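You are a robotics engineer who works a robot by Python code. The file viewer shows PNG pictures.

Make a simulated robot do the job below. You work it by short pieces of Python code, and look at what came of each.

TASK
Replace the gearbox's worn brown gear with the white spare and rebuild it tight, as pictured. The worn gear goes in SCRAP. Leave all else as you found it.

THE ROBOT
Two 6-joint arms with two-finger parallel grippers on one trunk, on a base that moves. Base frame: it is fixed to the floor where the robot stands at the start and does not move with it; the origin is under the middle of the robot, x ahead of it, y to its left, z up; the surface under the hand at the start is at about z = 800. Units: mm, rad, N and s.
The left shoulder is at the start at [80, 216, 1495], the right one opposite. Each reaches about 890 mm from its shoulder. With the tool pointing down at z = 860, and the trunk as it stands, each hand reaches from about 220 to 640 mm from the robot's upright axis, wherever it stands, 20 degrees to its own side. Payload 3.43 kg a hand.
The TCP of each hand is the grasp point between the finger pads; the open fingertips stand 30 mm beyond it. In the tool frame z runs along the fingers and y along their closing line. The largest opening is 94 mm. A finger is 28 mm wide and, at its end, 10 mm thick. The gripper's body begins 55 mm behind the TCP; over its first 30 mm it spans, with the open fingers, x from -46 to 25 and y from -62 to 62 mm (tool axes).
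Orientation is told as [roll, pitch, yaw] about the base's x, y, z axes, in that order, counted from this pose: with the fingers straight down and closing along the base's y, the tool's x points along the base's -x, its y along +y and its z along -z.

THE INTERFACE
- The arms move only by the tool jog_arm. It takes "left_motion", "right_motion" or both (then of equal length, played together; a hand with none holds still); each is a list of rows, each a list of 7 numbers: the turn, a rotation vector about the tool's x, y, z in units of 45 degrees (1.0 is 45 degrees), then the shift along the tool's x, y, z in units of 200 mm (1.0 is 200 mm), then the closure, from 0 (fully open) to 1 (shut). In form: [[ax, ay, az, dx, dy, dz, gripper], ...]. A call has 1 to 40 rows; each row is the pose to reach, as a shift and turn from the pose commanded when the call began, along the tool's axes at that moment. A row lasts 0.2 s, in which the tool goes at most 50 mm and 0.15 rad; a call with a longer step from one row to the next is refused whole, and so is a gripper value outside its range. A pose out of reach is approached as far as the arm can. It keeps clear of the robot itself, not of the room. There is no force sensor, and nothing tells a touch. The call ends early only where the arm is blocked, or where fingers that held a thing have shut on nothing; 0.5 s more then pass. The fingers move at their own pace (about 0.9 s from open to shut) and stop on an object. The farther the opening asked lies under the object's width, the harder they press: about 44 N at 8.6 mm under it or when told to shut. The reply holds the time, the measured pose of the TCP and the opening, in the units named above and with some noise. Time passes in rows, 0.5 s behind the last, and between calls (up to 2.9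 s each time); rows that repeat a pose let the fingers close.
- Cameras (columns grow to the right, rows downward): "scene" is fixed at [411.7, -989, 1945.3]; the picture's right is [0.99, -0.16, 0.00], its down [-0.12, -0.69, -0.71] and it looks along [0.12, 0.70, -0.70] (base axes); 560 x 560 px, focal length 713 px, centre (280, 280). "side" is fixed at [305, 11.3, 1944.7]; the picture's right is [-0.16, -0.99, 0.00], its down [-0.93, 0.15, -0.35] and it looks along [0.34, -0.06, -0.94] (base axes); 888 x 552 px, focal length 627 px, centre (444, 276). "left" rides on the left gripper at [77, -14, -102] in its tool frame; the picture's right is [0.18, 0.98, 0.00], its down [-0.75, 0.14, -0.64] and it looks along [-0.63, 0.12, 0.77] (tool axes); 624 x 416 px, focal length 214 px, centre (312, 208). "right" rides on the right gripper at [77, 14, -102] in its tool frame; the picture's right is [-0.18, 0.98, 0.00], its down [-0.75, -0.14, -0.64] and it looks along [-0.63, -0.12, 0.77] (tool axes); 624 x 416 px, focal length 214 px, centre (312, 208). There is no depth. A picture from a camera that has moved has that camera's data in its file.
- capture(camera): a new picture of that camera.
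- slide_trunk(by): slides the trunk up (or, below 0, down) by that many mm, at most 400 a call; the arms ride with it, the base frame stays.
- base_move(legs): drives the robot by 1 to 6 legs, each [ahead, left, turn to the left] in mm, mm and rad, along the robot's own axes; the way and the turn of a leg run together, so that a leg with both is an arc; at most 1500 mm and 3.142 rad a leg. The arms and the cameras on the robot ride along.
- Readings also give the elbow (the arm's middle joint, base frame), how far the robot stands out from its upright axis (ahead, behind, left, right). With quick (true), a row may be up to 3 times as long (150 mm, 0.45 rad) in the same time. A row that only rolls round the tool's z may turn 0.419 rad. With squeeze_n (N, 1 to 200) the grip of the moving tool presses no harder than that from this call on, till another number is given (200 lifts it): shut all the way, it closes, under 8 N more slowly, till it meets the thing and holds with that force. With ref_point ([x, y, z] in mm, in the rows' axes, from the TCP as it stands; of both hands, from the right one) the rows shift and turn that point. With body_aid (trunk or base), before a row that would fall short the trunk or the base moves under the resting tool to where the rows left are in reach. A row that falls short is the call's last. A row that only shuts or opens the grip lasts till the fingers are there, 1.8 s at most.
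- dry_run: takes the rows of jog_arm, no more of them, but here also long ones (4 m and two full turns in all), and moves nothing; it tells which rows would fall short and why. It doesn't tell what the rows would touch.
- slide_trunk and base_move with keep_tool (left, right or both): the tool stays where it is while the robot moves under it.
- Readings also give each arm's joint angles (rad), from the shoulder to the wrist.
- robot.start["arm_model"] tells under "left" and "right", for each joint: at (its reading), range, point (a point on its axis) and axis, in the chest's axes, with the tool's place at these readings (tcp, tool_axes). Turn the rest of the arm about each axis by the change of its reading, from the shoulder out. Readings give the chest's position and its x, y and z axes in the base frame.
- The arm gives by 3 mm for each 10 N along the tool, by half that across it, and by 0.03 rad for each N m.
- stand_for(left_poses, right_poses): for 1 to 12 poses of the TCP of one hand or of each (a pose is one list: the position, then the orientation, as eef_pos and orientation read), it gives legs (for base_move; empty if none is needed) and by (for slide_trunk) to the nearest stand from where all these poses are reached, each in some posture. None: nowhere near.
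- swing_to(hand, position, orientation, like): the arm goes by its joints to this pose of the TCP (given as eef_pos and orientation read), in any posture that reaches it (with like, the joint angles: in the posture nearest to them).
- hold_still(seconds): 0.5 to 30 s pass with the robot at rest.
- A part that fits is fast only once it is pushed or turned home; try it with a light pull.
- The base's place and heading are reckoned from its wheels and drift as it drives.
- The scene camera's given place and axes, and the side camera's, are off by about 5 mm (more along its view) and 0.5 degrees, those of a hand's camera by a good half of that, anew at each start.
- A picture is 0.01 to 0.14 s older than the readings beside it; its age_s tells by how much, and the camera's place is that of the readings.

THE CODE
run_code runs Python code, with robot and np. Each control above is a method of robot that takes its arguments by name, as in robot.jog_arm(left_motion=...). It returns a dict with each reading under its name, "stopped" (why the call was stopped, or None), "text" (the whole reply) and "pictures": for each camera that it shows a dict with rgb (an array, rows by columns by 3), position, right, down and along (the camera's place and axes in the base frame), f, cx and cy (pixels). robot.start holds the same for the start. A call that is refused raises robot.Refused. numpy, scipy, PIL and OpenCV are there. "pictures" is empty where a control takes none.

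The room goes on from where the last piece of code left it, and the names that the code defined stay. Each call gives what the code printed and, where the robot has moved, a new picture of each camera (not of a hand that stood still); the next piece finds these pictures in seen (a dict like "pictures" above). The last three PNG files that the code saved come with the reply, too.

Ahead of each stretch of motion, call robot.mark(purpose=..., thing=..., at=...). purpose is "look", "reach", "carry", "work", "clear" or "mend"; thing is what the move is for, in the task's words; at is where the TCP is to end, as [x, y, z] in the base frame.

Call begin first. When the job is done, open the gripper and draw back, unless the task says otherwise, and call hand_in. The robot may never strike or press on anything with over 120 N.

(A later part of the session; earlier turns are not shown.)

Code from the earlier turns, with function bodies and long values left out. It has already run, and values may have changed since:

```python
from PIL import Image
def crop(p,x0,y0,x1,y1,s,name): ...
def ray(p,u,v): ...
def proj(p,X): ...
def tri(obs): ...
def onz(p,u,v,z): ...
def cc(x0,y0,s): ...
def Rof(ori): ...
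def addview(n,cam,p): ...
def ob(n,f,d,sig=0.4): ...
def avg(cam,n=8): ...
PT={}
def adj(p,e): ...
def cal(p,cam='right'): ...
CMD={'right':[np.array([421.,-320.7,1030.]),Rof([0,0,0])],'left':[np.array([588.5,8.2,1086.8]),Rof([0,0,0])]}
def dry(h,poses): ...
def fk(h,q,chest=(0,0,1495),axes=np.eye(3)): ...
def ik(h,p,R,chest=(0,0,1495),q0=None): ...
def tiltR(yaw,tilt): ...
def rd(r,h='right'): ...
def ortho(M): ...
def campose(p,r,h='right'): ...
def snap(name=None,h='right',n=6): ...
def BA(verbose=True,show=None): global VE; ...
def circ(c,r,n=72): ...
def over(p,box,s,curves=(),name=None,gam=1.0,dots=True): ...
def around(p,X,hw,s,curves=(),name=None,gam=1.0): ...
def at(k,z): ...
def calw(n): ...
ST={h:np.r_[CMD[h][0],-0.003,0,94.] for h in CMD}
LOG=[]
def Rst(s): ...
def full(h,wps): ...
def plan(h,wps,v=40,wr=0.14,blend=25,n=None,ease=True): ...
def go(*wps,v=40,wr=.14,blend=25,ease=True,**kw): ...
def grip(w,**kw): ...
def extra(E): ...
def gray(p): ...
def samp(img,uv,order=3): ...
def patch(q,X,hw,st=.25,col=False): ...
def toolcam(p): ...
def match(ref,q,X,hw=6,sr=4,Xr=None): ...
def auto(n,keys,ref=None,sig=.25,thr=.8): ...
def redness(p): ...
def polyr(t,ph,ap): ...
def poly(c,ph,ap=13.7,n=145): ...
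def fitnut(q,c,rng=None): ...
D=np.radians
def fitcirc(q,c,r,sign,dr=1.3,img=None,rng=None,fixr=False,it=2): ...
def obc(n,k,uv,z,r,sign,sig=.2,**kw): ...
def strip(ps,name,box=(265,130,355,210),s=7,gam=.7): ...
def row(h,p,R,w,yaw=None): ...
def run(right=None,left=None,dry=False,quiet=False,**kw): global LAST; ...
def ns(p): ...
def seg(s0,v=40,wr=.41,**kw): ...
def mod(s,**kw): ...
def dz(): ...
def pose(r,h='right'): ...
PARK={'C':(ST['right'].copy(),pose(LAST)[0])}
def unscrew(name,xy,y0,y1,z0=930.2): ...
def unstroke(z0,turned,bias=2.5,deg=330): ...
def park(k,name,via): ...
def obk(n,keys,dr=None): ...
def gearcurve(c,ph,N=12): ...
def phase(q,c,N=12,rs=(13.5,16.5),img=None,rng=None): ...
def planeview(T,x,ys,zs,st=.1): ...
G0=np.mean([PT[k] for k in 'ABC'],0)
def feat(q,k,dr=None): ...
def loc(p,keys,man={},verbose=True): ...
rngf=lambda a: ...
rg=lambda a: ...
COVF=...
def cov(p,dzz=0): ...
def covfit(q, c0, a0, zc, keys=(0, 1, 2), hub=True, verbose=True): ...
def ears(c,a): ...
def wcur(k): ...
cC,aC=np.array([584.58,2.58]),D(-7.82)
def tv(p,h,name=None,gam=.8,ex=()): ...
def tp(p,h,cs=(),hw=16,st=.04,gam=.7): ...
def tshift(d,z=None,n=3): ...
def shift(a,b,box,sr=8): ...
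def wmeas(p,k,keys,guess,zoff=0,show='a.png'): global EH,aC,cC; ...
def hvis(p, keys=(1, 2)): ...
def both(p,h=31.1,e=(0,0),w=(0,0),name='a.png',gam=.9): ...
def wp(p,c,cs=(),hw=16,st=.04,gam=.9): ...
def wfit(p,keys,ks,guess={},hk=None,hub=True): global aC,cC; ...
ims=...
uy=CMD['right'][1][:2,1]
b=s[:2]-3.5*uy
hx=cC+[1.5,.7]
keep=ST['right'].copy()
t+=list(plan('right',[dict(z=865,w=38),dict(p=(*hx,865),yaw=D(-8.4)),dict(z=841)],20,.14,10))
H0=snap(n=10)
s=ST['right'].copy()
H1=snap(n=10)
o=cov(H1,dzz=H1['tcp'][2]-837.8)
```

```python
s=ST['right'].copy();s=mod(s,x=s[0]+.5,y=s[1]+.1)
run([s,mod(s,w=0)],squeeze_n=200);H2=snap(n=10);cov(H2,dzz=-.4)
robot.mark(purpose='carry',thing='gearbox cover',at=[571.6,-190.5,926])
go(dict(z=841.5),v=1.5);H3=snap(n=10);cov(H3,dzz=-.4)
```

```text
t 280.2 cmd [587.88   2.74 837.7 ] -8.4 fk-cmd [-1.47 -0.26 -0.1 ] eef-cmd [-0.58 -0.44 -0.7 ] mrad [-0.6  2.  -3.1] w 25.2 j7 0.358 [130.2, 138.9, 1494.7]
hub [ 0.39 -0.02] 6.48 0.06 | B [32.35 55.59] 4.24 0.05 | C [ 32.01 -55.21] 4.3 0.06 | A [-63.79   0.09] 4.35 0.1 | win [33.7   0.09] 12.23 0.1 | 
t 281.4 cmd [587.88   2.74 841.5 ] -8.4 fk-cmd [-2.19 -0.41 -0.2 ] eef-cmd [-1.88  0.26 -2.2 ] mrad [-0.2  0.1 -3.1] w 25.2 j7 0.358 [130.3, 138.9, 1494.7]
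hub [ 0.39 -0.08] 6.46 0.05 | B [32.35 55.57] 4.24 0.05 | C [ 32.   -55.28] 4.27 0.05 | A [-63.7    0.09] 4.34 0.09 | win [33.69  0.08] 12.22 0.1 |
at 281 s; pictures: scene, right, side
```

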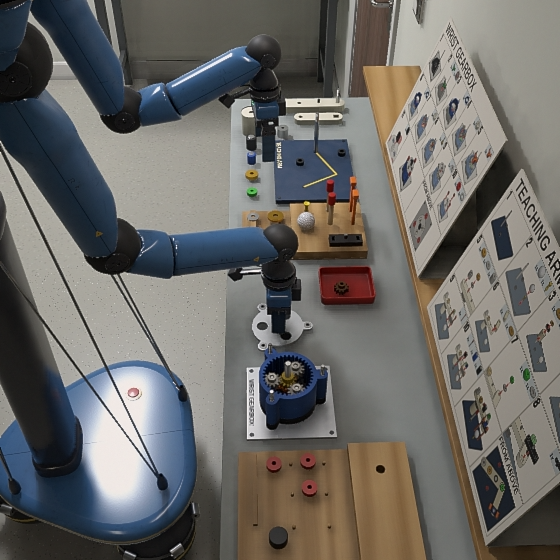

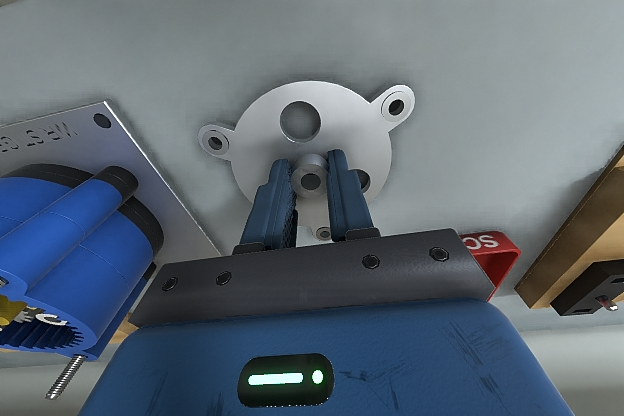

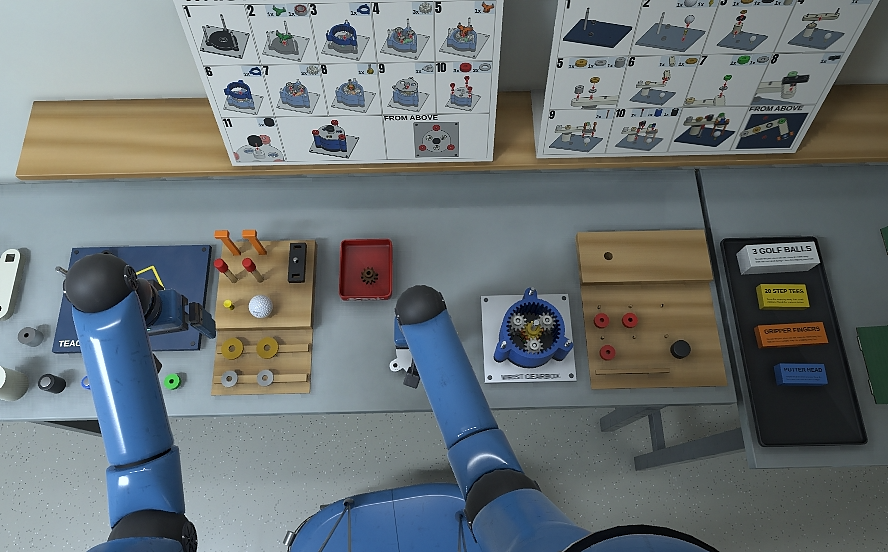

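```python
go(dict(z=975),dict(p=(571.8,-190.2,975),yaw=D(-7.9)),dict(z=964),v=11,blend=30)
H4=snap(n=10);o=cov(H4,dzz=-.8);z4=loc(H4,['sNL','sNR','hole'])
Image.fromarray(np.clip(H4['rgb'],0,255).astype(np.uint8)).crop((156,40,468,248)).resize((1248,832),Image.LANCZOS).save('b.png')
```

```text
t 288.3 cmd [ 571.8 -190.2  964. ] -7.9 fk-cmd [-1.75 -1.38  0.68] eef-cmd [-1.  -0.7 -1.5] mrad [ 2.   0.4 -4.3] w 25.2 j7 -0.164 [130.2, 138.8, 1494.7]
hub [0.63 0.  ] 6.46 0.05 | B [32.5  55.38] 4.29 0.05 | C [ 32.13 -55.04] 4.29 0.05 | A [-63.46   0.09] 4.3 0.1 | win [33.84  0.31] 12.1 0.16 | 
vis tcp [ 569.62 -191.67  964.87] d [-0.43 -0.09  0.2  -0.04  0.16  1.  ] {'sNL': [0.0, -0.1], 'sNR': [-0.1, 0.2]}
at 288 s; pictures: scene, right, side, b.png
```

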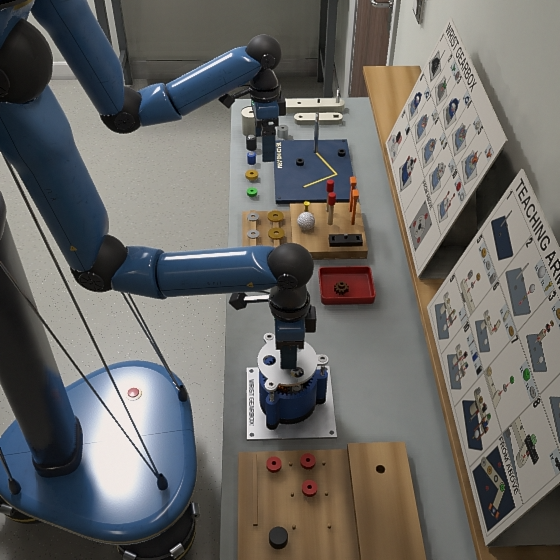

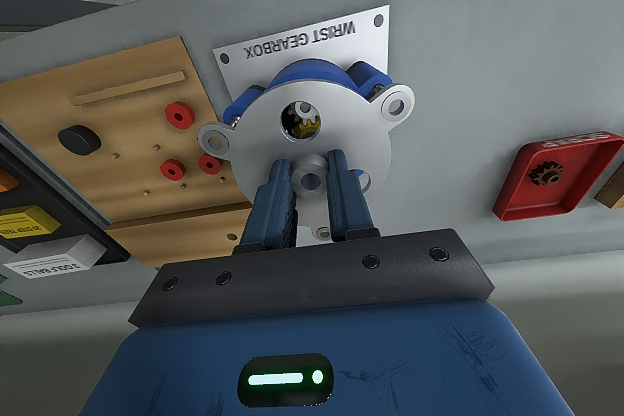

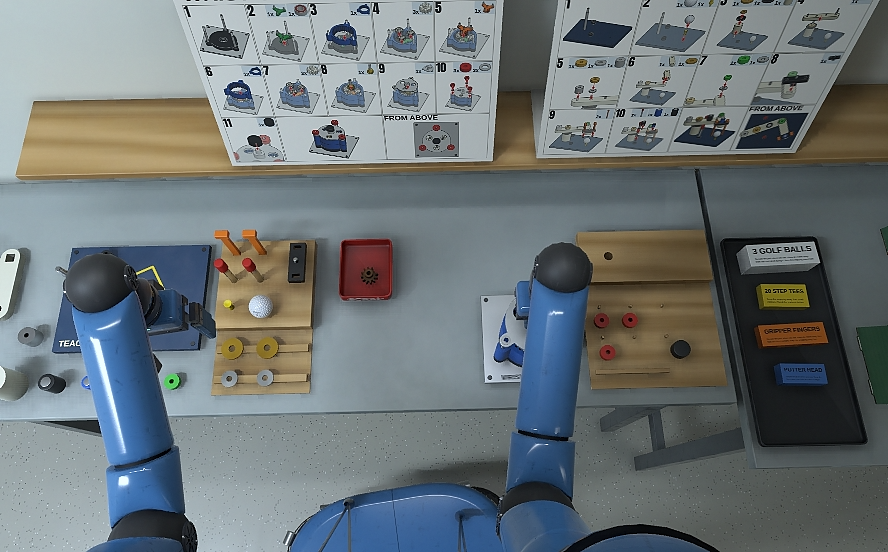

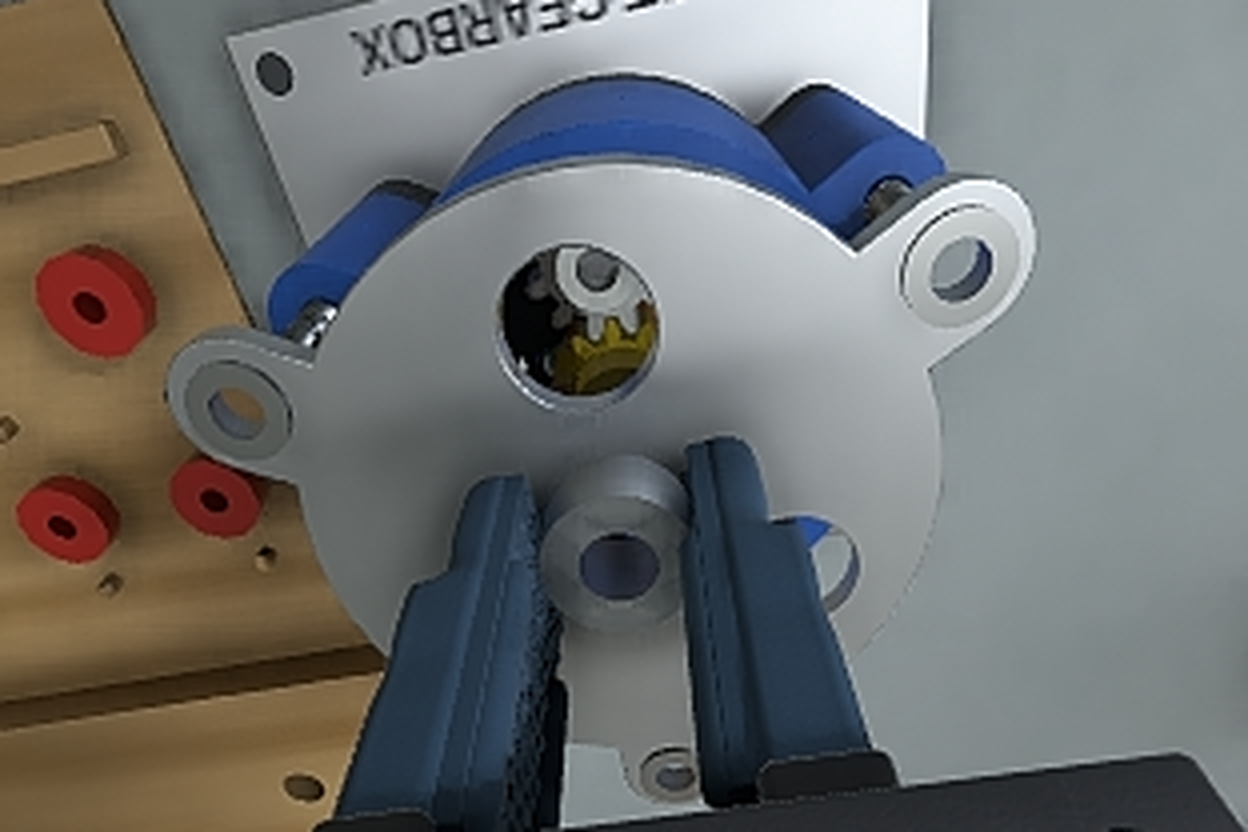

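```python
def coverr(p,dzz=-.8,vb=True):
    o=cov(p,dzz);z=loc(p,['sNL','sNR','hole'],verbose=vb);E={}
    for k,kk in(('hub','SH'),('A','A'),('B','B'),('C','C')):
        h=COVF[k][0][2]+dzz if k!='hub' else 33
        E[k]=(z['tcp']+z['R']@np.r_[o[k],h])[:2]-PT[kk][:2]
    m=np.mean([E[k] for k in 'ABC'],0);rot=np.mean([np.cross(np.r_[PT[k][:2]-G0[:2],0],np.r_[E[k]-m,0])[2] for k in 'ABC'])/63.7**2
    print('err',{k:v.round(2).tolist() for k,v in E.items()},'mean',m,'rot deg',round(np.degrees(rot),2));return E,m,rot
for n_ in['V3','V4']: coverr(globals()[n_],0)
coverr(H4);
```

```text
hub [0.61 0.09] 6.54 0.1 | B [32.36 55.87] 4.4 0.14 | C [ 32.37 -54.96] 4.45 0.29 | A [-63.06   0.16] 4.27 0.6 | win [33.89  0.26] 12.07 0.1 | 
vis tcp [ 570.42 -191.43  937.41] d [ 0.88 -0.01  0.06  0.   -0.09  0.96] {'sNL': [0.0, -0.0], 'sNR': [-0.0, 0.1], 'hole': [0.1, 0.0]}
err {'hub': [-0.43, -0.68], 'A': [-0.74, -0.5], 'B': [-0.44, -0.03], 'C': [-0.23, -0.46]} mean [-0.47 -0.33] rot deg -0.02
hub [0.85 0.08] 6.36 0.05 | B [32.52 55.6 ] 4.25 0.05 | C [ 32.58 -54.84] 4.29 0.05 | A [-63.17   0.32] 4.19 0.11 | win [34.03  0.35] 12.08 0.13 | 
vis tcp [ 569.89 -192.08  953.31] d [ 0.15 -0.21  0.08 -0.17 -0.16  0.43] {'sNL': [-0.0, -0.1], 'sNR': [0.1, 0.0], 'hole': [-0.0, 0.1]}
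err {'hub': [-1.26, -1.29], 'A': [-1.18, -0.96], 'B': [-1.25, -0.93], 'C': [-0.98, -0.98]} mean [-1.14 -0.95] rot deg 0.07
hub [0.63 0.  ] 6.46 0.05 | B [32.5  55.38] 4.29 0.05 | C [ 32.13 -55.04] 4.29 0.05 | A [-63.46   0.09] 4.3 0.1 | win [33.84  0.31] 12.1 0.16 | 
vis tcp [ 569.62 -191.67  964.87] d [-0.43 -0.09  0.2  -0.04  0.16  1.  ] {'sNL': [0.0, -0.1], 'sNR': [-0.1, 0.2]}
err {'hub': [-1.43, -0.96], 'A': [-1.32, -0.94], 'B': [-1.49, -0.64], 'C': [-1.04, -0.71]} mean [-1.28 -0.76] rot deg 0.04
at 288 s; pictures: none, as the robot has not moved
```

```python
go(dict(p=(572.6,-189.8,961)),dict(z=950.5),v=3.5,blend=2)
H5=snap(n=10);coverr(H5)
def wv(p,dzz=-.8,name='a.png'):
    T=toolcam(p);ims=[]
    for k in 'CAB':
        a=patch(T,np.array(COVF[k][0])+[0,0,dzz],13,.05,True);ims.append((np.clip(a/np.percentile(a,99),0,1)*255).astype(np.uint8)[:,::-1])
    Image.fromarray(np.hstack(ims)).save(name)
wv(H5)
```

```text
t 289.8 cmd [ 572.6 -189.8  950.5] -7.9 fk-cmd [-2.33 -1.85  0.04] eef-cmd [-2.  -1.3 -0.3] mrad [ 2.3  1.4 -4.4] w 25.2 j7 -0.164 [130.5, 138.8, 1494.7]
hub [ 0.62 -0.01] 6.41 0.05 | B [32.5 55.4] 4.26 0.05 | C [ 32.14 -55.05] 4.27 0.09 | A [-63.45   0.12] 4.24 0.1 | win [33.9   0.24] 12.11 0.1 | 
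vis tcp [ 570.51 -191.84  950.65] d [ 0.24 -0.19  0.1  -0.11 -0.06  1.15] {'sNL': [-0.0, -0.1], 'sNR': [-0.0, 0.1], 'hole': [0.0, 0.0]}
err {'hub': [-0.56, -1.13], 'A': [-0.45, -1.06], 'B': [-0.62, -0.79], 'C': [-0.19, -0.88]} mean [-0.42 -0.91] rot deg 0.05
at 290 s; pictures: scene, right, side, a.png
```

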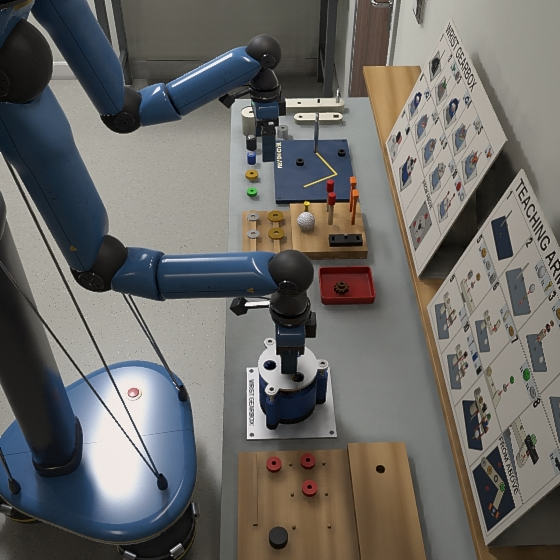

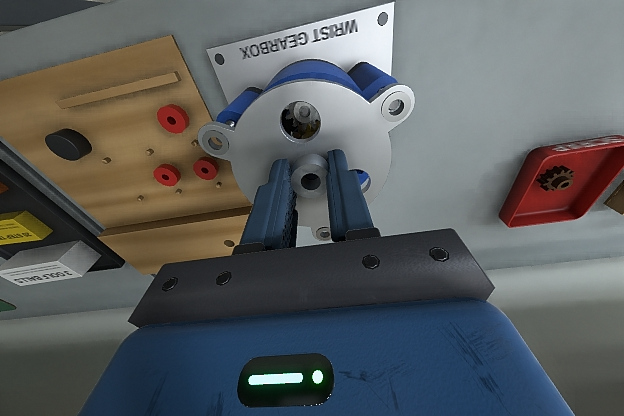

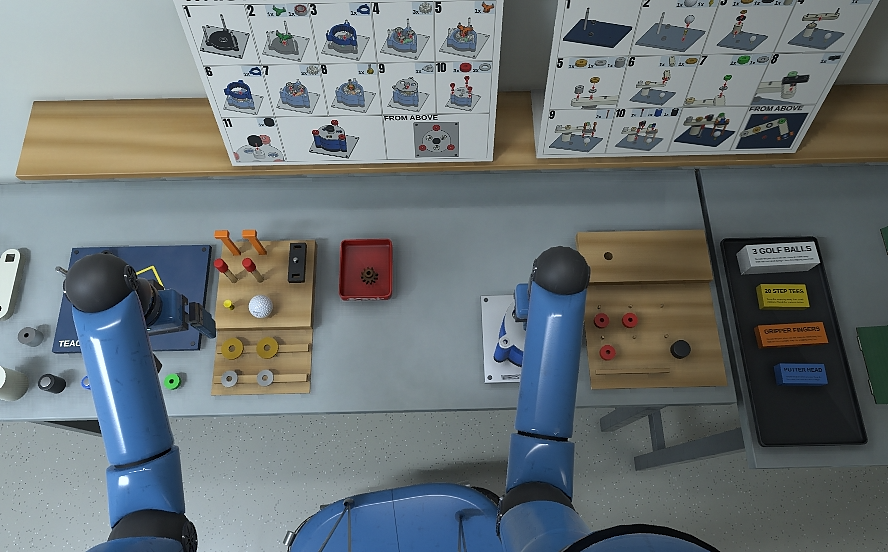

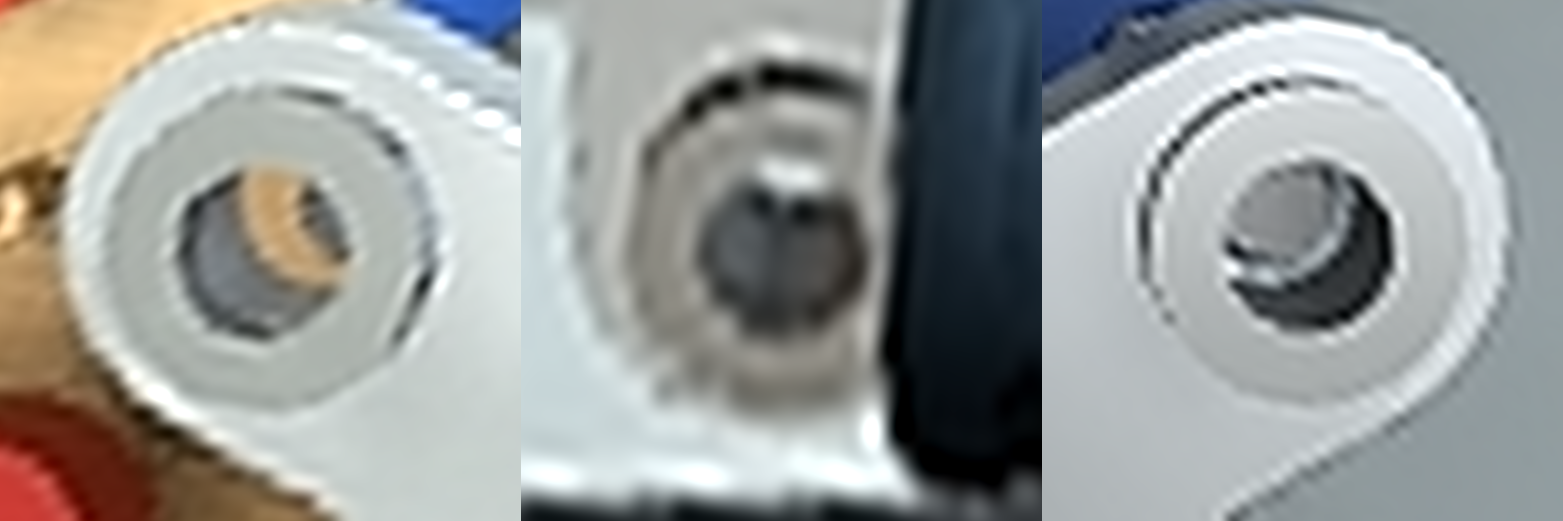

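```python
go(dict(p=(572.7,-189.0,944.8)),v=2)
H6=snap(n=10);coverr(H6);wv(H6)
```

```text
t 291.3 cmd [ 572.7 -189.   944.8] -7.9 fk-cmd [-2.22 -1.12 -0.38] eef-cmd [-1.4 -1.1 -0.7] mrad [ 2.6  2.3 -3.5] w 25.2 j7 -0.161 [130.4, 138.7, 1494.7]
hub [0.69 0.01] 6.42 0.05 | B [32.51 55.32] 4.28 0.05 | C [ 32.14 -55.07] 4.23 0.1 | A [-63.09   0.06] 4.41 0.19 | win [33.94  0.19] 12.07 0.11 | 
vis tcp [ 570.84 -190.51  944.56] d [ 0.36 -0.39  0.14 -0.26 -0.25  0.2 ] {'sNL': [-0.0, -0.0], 'sNR': [0.1, 0.0], 'hole': [-0.1, 0.1]}
err {'hub': [-0.32, 0.23], 'A': [-0.51, 0.26], 'B': [-0.34, 0.47], 'C': [0.12, 0.43]} mean [-0.24  0.39] rot deg 0.04
at 291 s; pictures: scene, right, side, a.png
```

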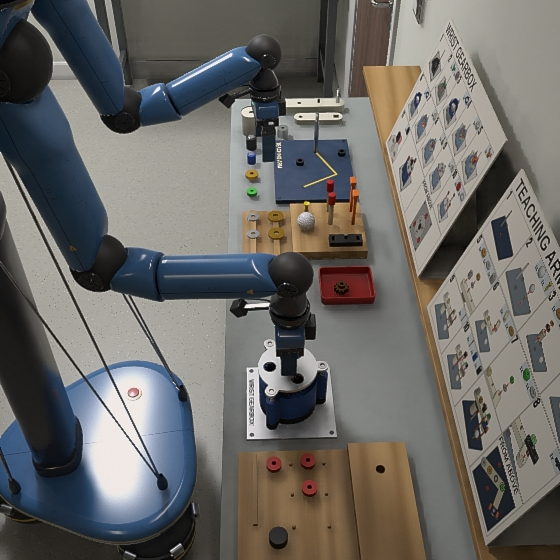

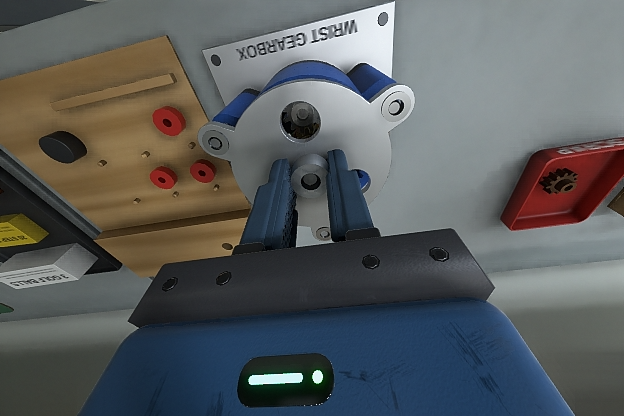

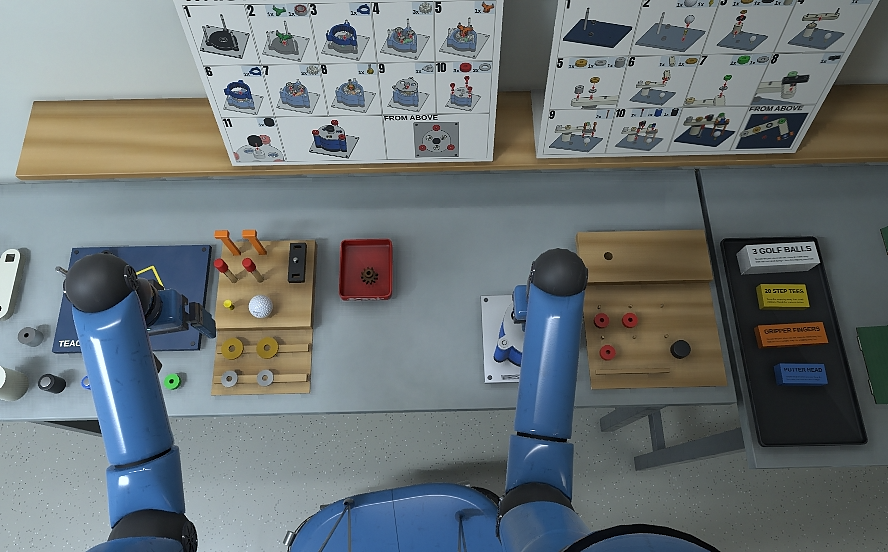

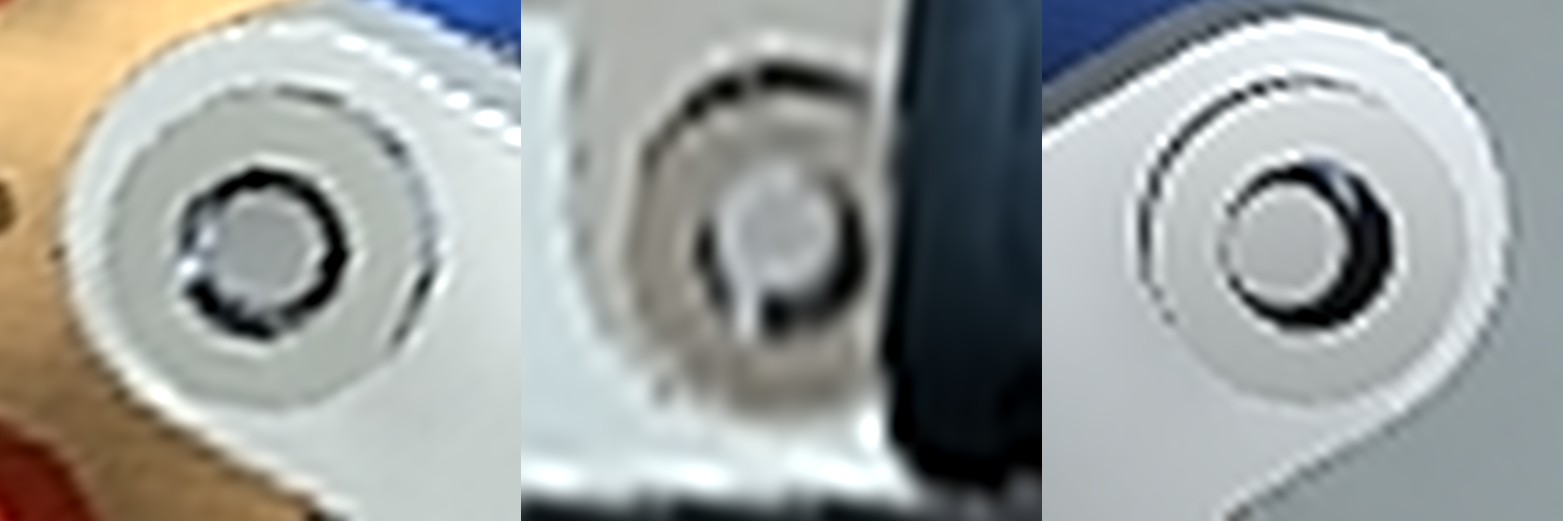

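```python
go(dict(p=(572.7,-189.3,943)),dict(z=938),v=1.6,blend=1)
H7=snap(n=10);coverr(H7);wv(H7)
```

```text
t 292.7 cmd [ 572.7 -189.3  938. ] -7.9 fk-cmd [-1.   -1.2  -0.11] eef-cmd [ 0.2 -1.5 -0.3] mrad [ 2.6  2.3 -3.5] w 25.2 j7 -0.161 [130.4, 138.7, 1494.7]
hub [0.67 0.01] 6.53 0.05 | B [32.56 55.66] 4.4 0.07 | C [ 32.49 -55.45] 4.57 0.23 | A [-65.43  -0.77] 3.3 0.25 | win [33.84  0.21] 12.11 0.1 | 
vis tcp [ 571.94 -191.07  938.08] d [ 0.23 -0.57  0.19 -0.19 -0.06  0.53] {'sNL': [0.0, -0.1], 'sNR': [-0.0, 0.1], 'hole': [-0.0, 0.0]}
err {'hub': [0.8, -0.33], 'A': [2.79, -1.43], 'B': [0.74, 0.24], 'C': [0.82, -0.47]} mean [ 1.45 -0.55] rot deg -0.26
at 293 s; pictures: scene, right, side, a.png
```

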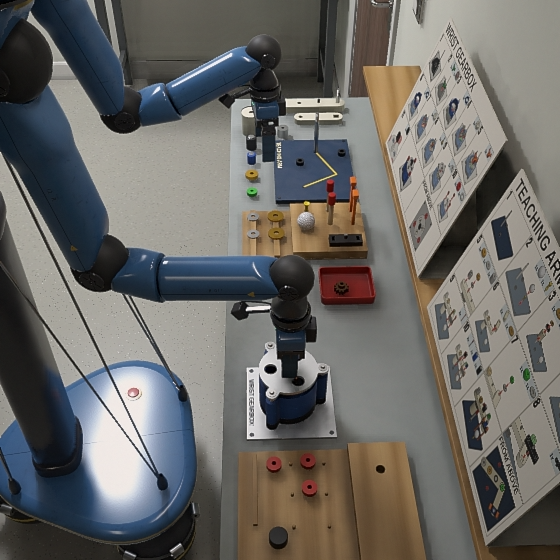

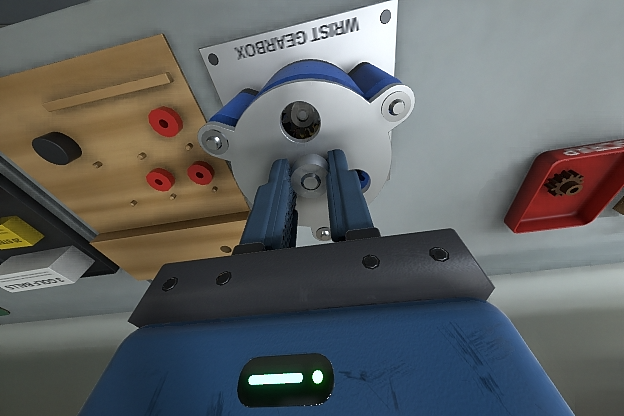

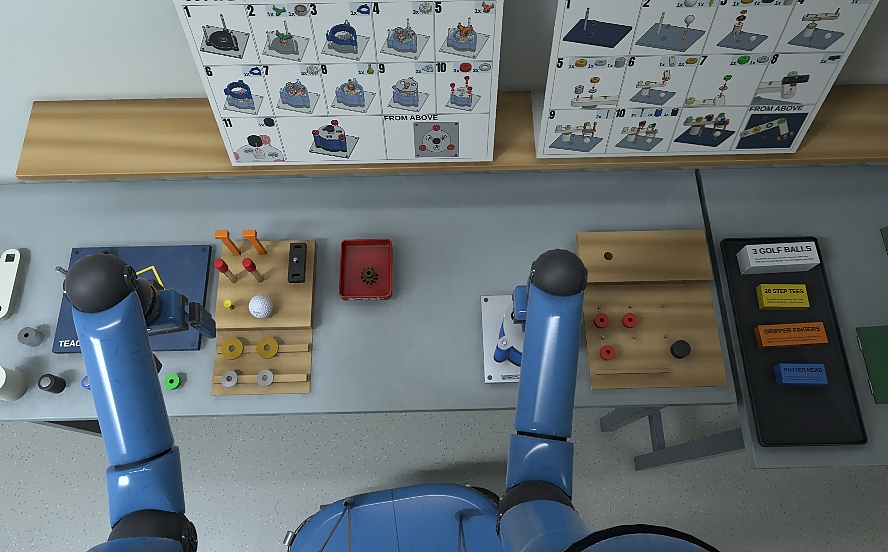

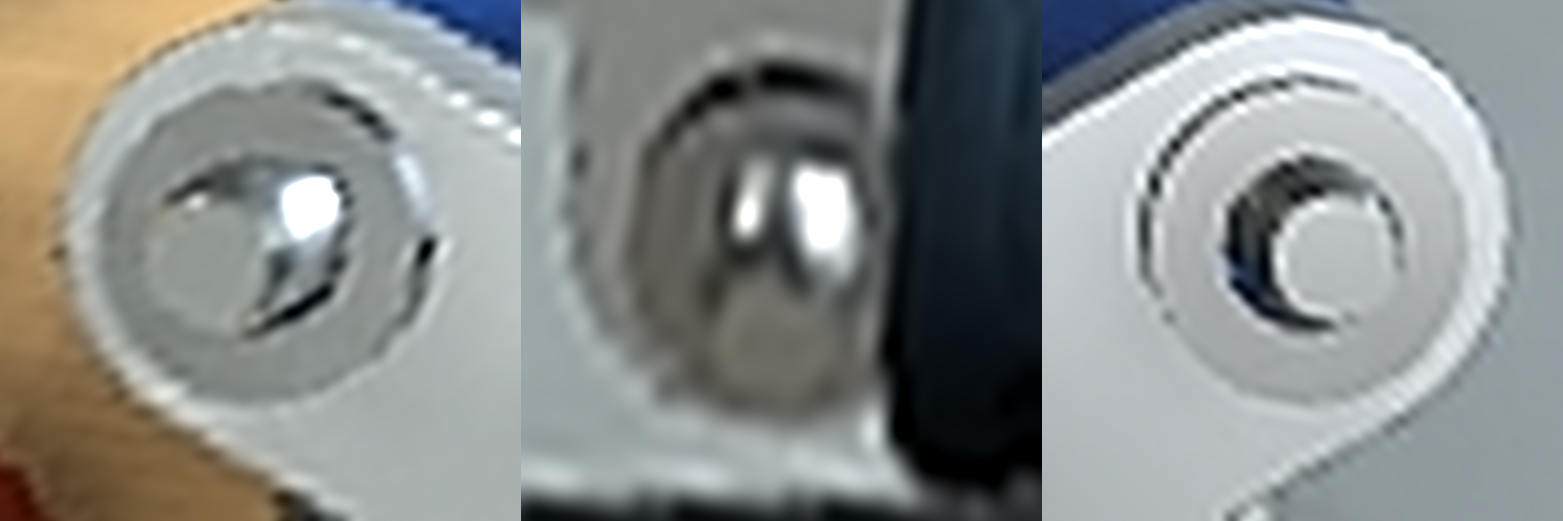

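```python
go(dict(p=(571.9,-189.7,934)),dict(z=922.5),v=4,blend=2)
H8=snap(n=10);coverr(H8);wv(H8);print(dz())
```

```text
t 294.0 cmd [ 571.9 -189.7  922.5] -7.9 fk-cmd [-0.8  -1.04  2.8 ] eef-cmd [-0.2 -0.3  1.2] mrad [ 0.5  2.  -2.8] w 25.2 j7 -0.162 [130.1, 139.5, 1495.2]
hub [ 0.72 -0.09] 6.4 0.1 | B [32.56 55.53] 4.35 0.1 | C [ 32.17 -55.63] 4.74 0.33 | A [-63.54   0.56] 4.83 0.92 | win [34.94  0.42] 11.13 0.17 | 
vis tcp [ 570.87 -191.03  925.5 ] d [-0.23 -0.29  0.2  -0.07  0.1   0.04] {'sNL': [0.0, -0.0], 'sNR': [-0.1, 0.0]}
err {'hub': [-0.33, -0.45], 'A': [0.03, 0.15], 'B': [-0.35, 0.09], 'C': [0.07, -0.72]} mean [-0.08 -0.16] rot deg 0.28
2.802553880855271
at 294 s; pictures: scene, right, side, a.png
```

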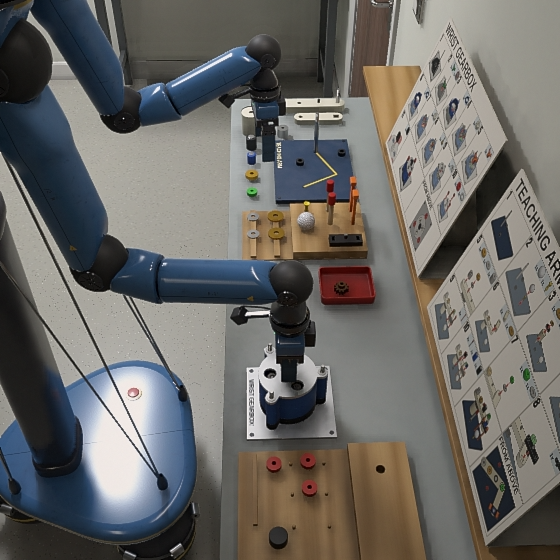

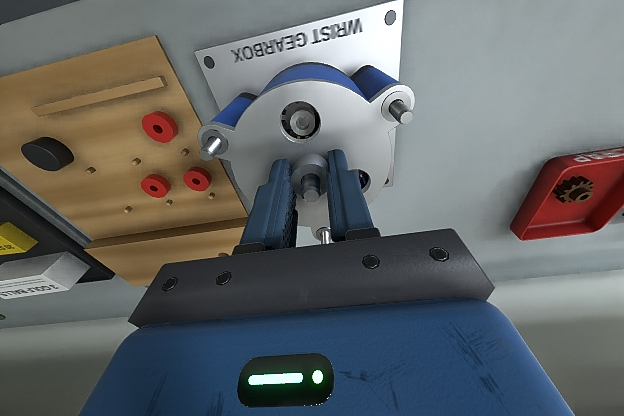

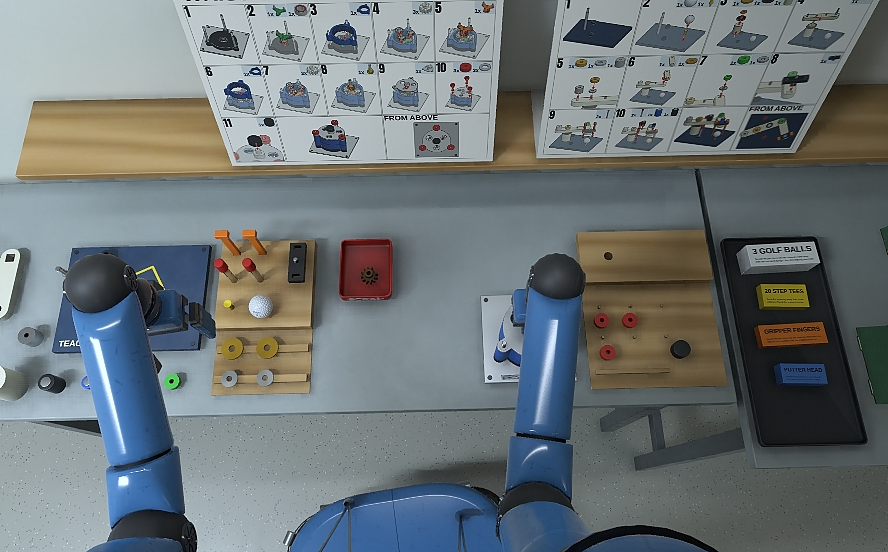

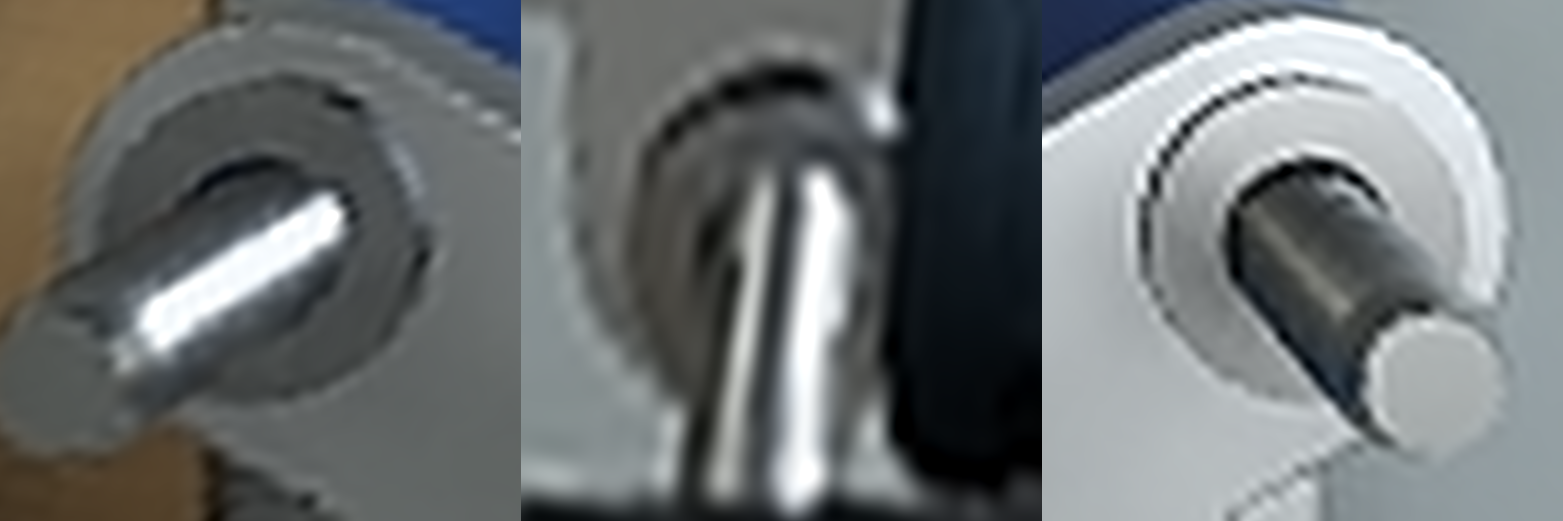

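```python
print(PARK)
robot.mark(purpose='clear',thing='gearbox cover',at=[571.9,-189.7,972])
s=mod(ST['right'],z=925.2);run([s,mod(s,w=38)])
def tonut(k):
    g=PARK[k][0]
    robot.mark(purpose='reach',thing='red nut',at=list(g[:3]))
    go(dict(z=972),dict(p=(g[0],g[1],972),yaw=D(-8)),dict(z=862),blend=25)
    p=snap();a=fitnut(toolcam(p),np.array([0,0,20.+p['tcp'][2]-839.6]));print('nut',a);return p,a
p,a=tonut('B')
```

```text
{'C': (array([ 574.5 , -386.  ,  839.2 ,   -0.14,    0.  ,    0.  ]), array([ 574.97, -385.99,  840.84])), 'A': (array([ 582.  , -332.  ,  837.86,   -0.14,    0.  ,    0.  ]), array([ 581.1 , -332.72,  839.14])), 'B': (array([ 521.  , -328.  ,  840.35,   -0.14,    0.  ,    0.  ]), array([ 518.71, -328.57,  840.16]))}
t 294.9 cmd [ 571.9 -189.7  925.2] -7.9 fk-cmd [-1.63 -0.78  0.24] eef-cmd [-0.2 -0.1 -1.2] mrad [ 0.2  1.  -2.8] w 38.4 j7 -0.162 [130.4, 139.1, 1495.0]
t 297.3 cmd [ 521. -328.  862.] -8.0 fk-cmd [-1.08 -0.79  0.77] eef-cmd [ 0.  -0.2  0.4] mrad [-1.   2.   0.2] w 38.4 j7 -0.538 [130.6, 139.0, 1493.7]
nut [-1.34 -0.76  0.27 13.46  0.17]
at 297 s; pictures: scene, right, side
```

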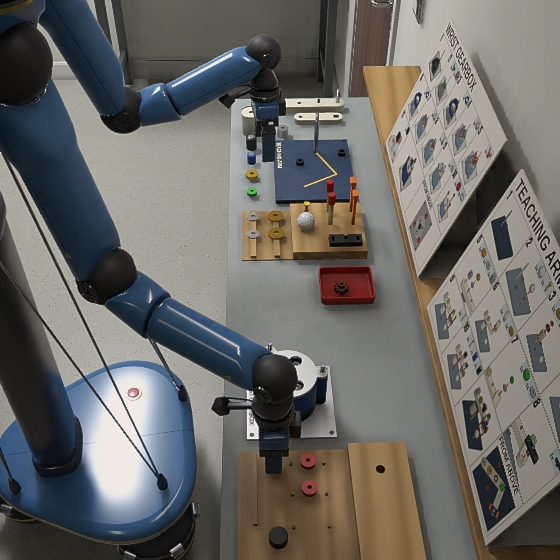

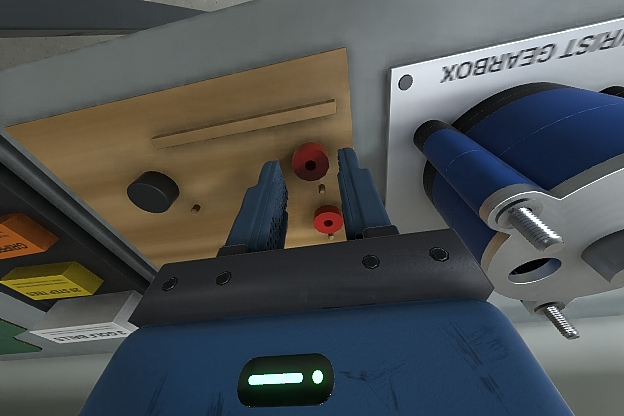

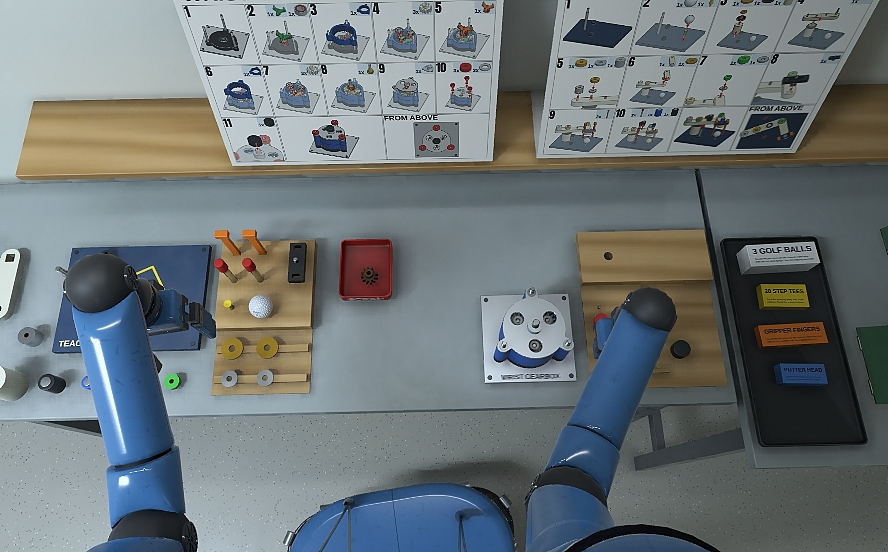

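```python
go(dict(p=(520.7,-328.3,839.6)),v=12)
p=snap();ns(p)
def nv(p,h=20.,name='a.png'):
    T=toolcam(p);a=fitnut(T,np.array([0,0,h]));c,r_,e=fitcirc(T,np.array([a[0],a[1],h]),4.3,1,dr=1.5,img=redness(T),it=3)
    print('nut',a,'bore',c[:2],round(r_,2),round(e,2))
    if name: Image.fromarray(tp(p,h,[(a[:2],13.6),(c[:2],r_)],hw=20,st=.05)).save(name)
    return a,c
nv(p)
Cs=avg('side');Image.fromarray(np.clip(Cs['rgb'],0,255).astype(np.uint8)).crop((200,60,510,170)).resize((1550,550),Image.BICUBIC).save('b.png')
```

```text
t 298.5 cmd [ 520.7 -328.3  839.6] -8.0 fk-cmd [-2.28 -0.3  -0.16] eef-cmd [-0.7  0.9 -0.5] mrad [-0.4  2.8 -1.6] w 38.4 j7 -0.538 [130.4, 139.2, 1493.7]
nut [-1.54 -0.65 29.28 13.46  0.26]
nut [-1.54 -0.65 29.28 13.46  0.26] bore [-1.84 -0.63] 4.09 0.1
at 299 s; pictures: scene, right, side, a.png, b.png
```

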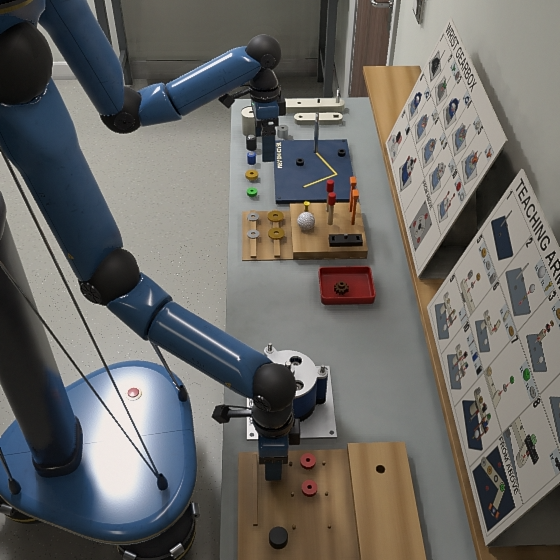

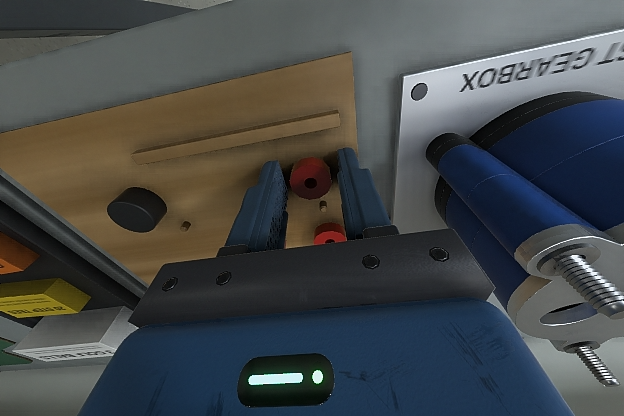

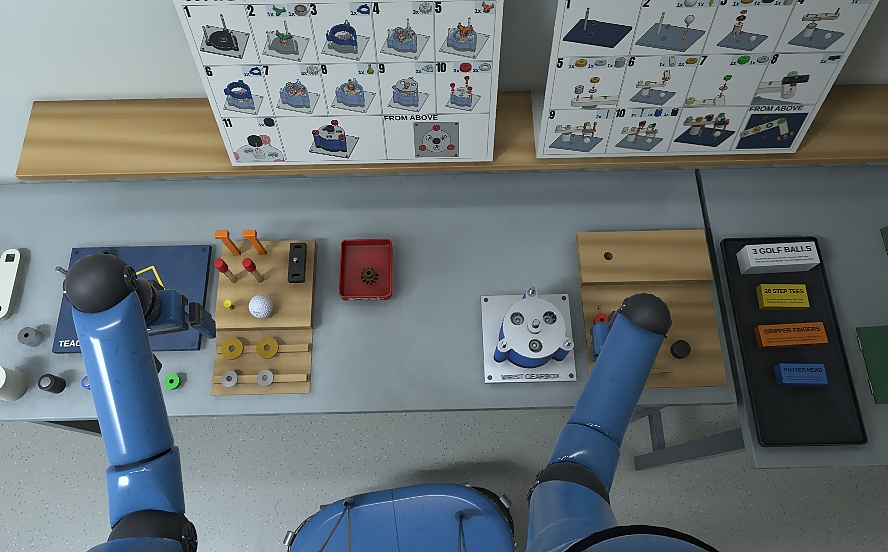

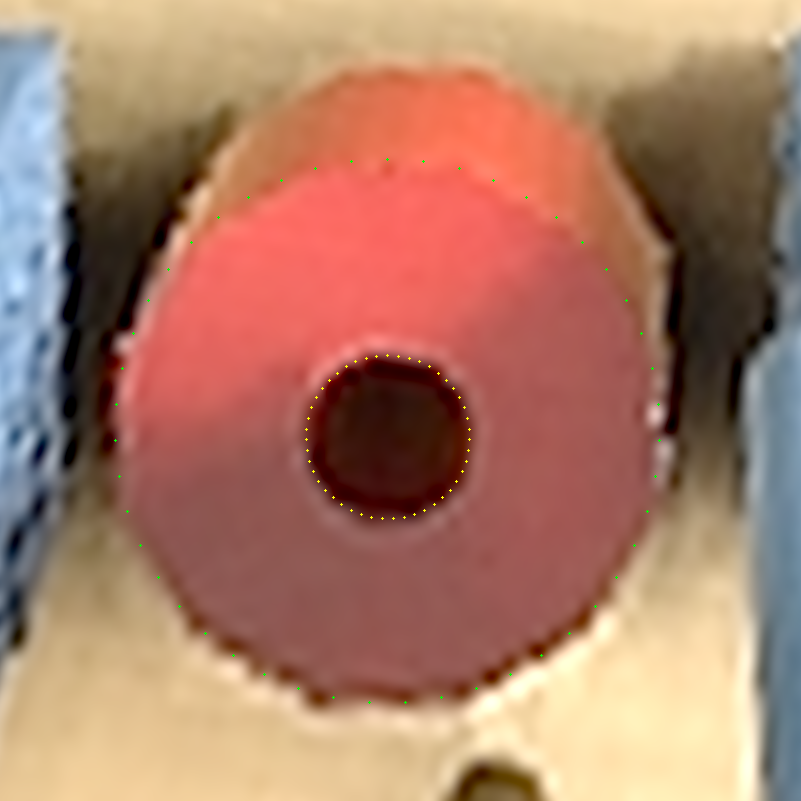

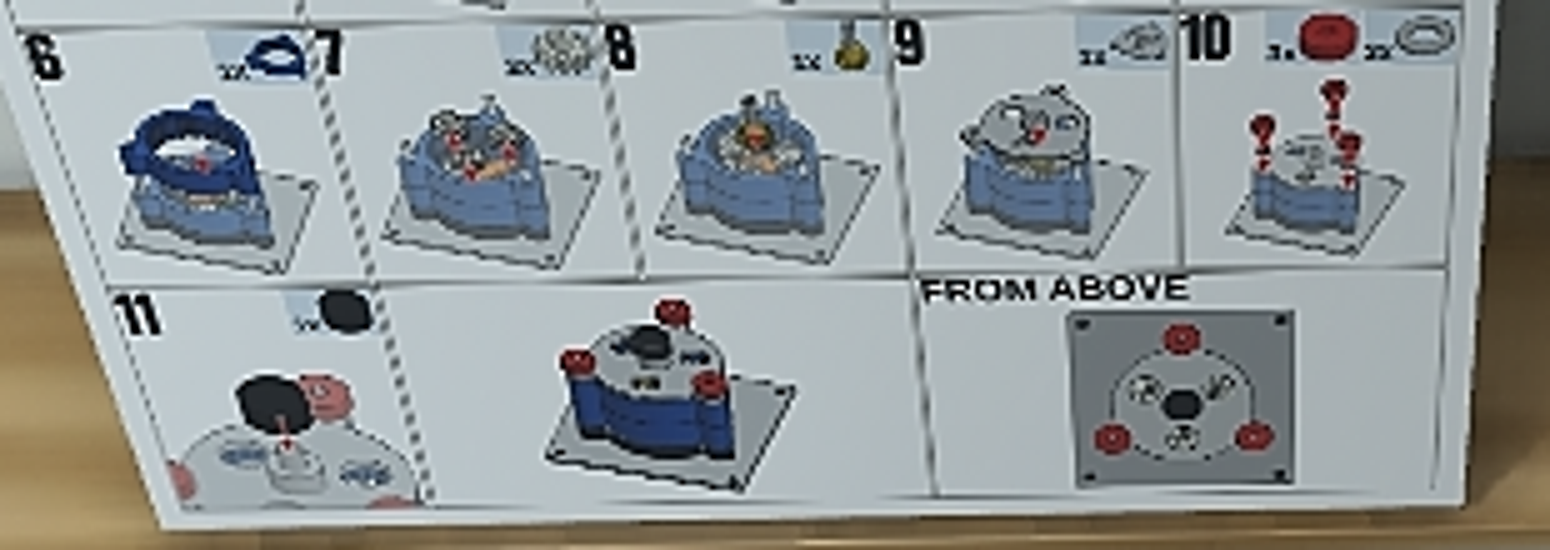

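```python
def pick(d):
    s=ST['right'].copy();s[:2]+=(CMD['right'][1]@np.r_[d,0])[:2]
    run([s,mod(s,w=0)]);return nv(snap())
pick((-1.3,-.5))
robot.mark(purpose='carry',thing='red nut',at=[547.1,-131.7,935])
go(dict(z=846),v=4,ease=True) if False else None
t=list(plan('right',[dict(z=915),dict(z=975,yaw=D(20)),dict(p=(547.6,-131.0,975),yaw=D(150)),dict(z=952,yaw=D(157))],25,.14,20));print(len(t))
run(t)
T0=snap();a,c=nv(T0);z=loc(T0,['sNL','sNR','sFL','sFR','hole','A','C','SH'])
print('nut bottom - stud',(z['tcp']+z['R']@np.r_[c[:2],36])-PT['B'])
```

```text
t 299.4 cmd [ 521.92 -328.98  839.6 ] -8.0 fk-cmd [-2.17 -0.7   0.53] eef-cmd [-1.12  0.18 -0.1 ] mrad [-1.   2.  -0.6] w 26.2 j7 -0.539 [130.4, 139.2, 1493.7]
nut [-0.    0.08 29.47 13.29  0.34] bore [-0.32  0.22] 4.05 0.12
26
t 305.0 cmd [ 547.6 -131.   952. ] 157.0 fk-cmd [-1.32 -1.53 -1.3 ] eef-cmd [ 0.1 -1.  -1.7] mrad [ 0.5  4.  -0.8] w 25.8 j7 -2.901 [130.5, 139.1, 1493.7]
nut [-0.34  0.16 29.87 13.51  0.16] bore [-0.27  0.11] 4.14 0.09
vis tcp [ 545.92 -132.29  950.82] d [-0.36  0.23  0.12 -0.08  0.15 -1.23] {'C': [0.0, 0.3], 'SH': [-0.0, -0.2]}
nut bottom - stud [-1.23 -0.71  2.24]
at 305 s; pictures: scene, right, side, a.png
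```

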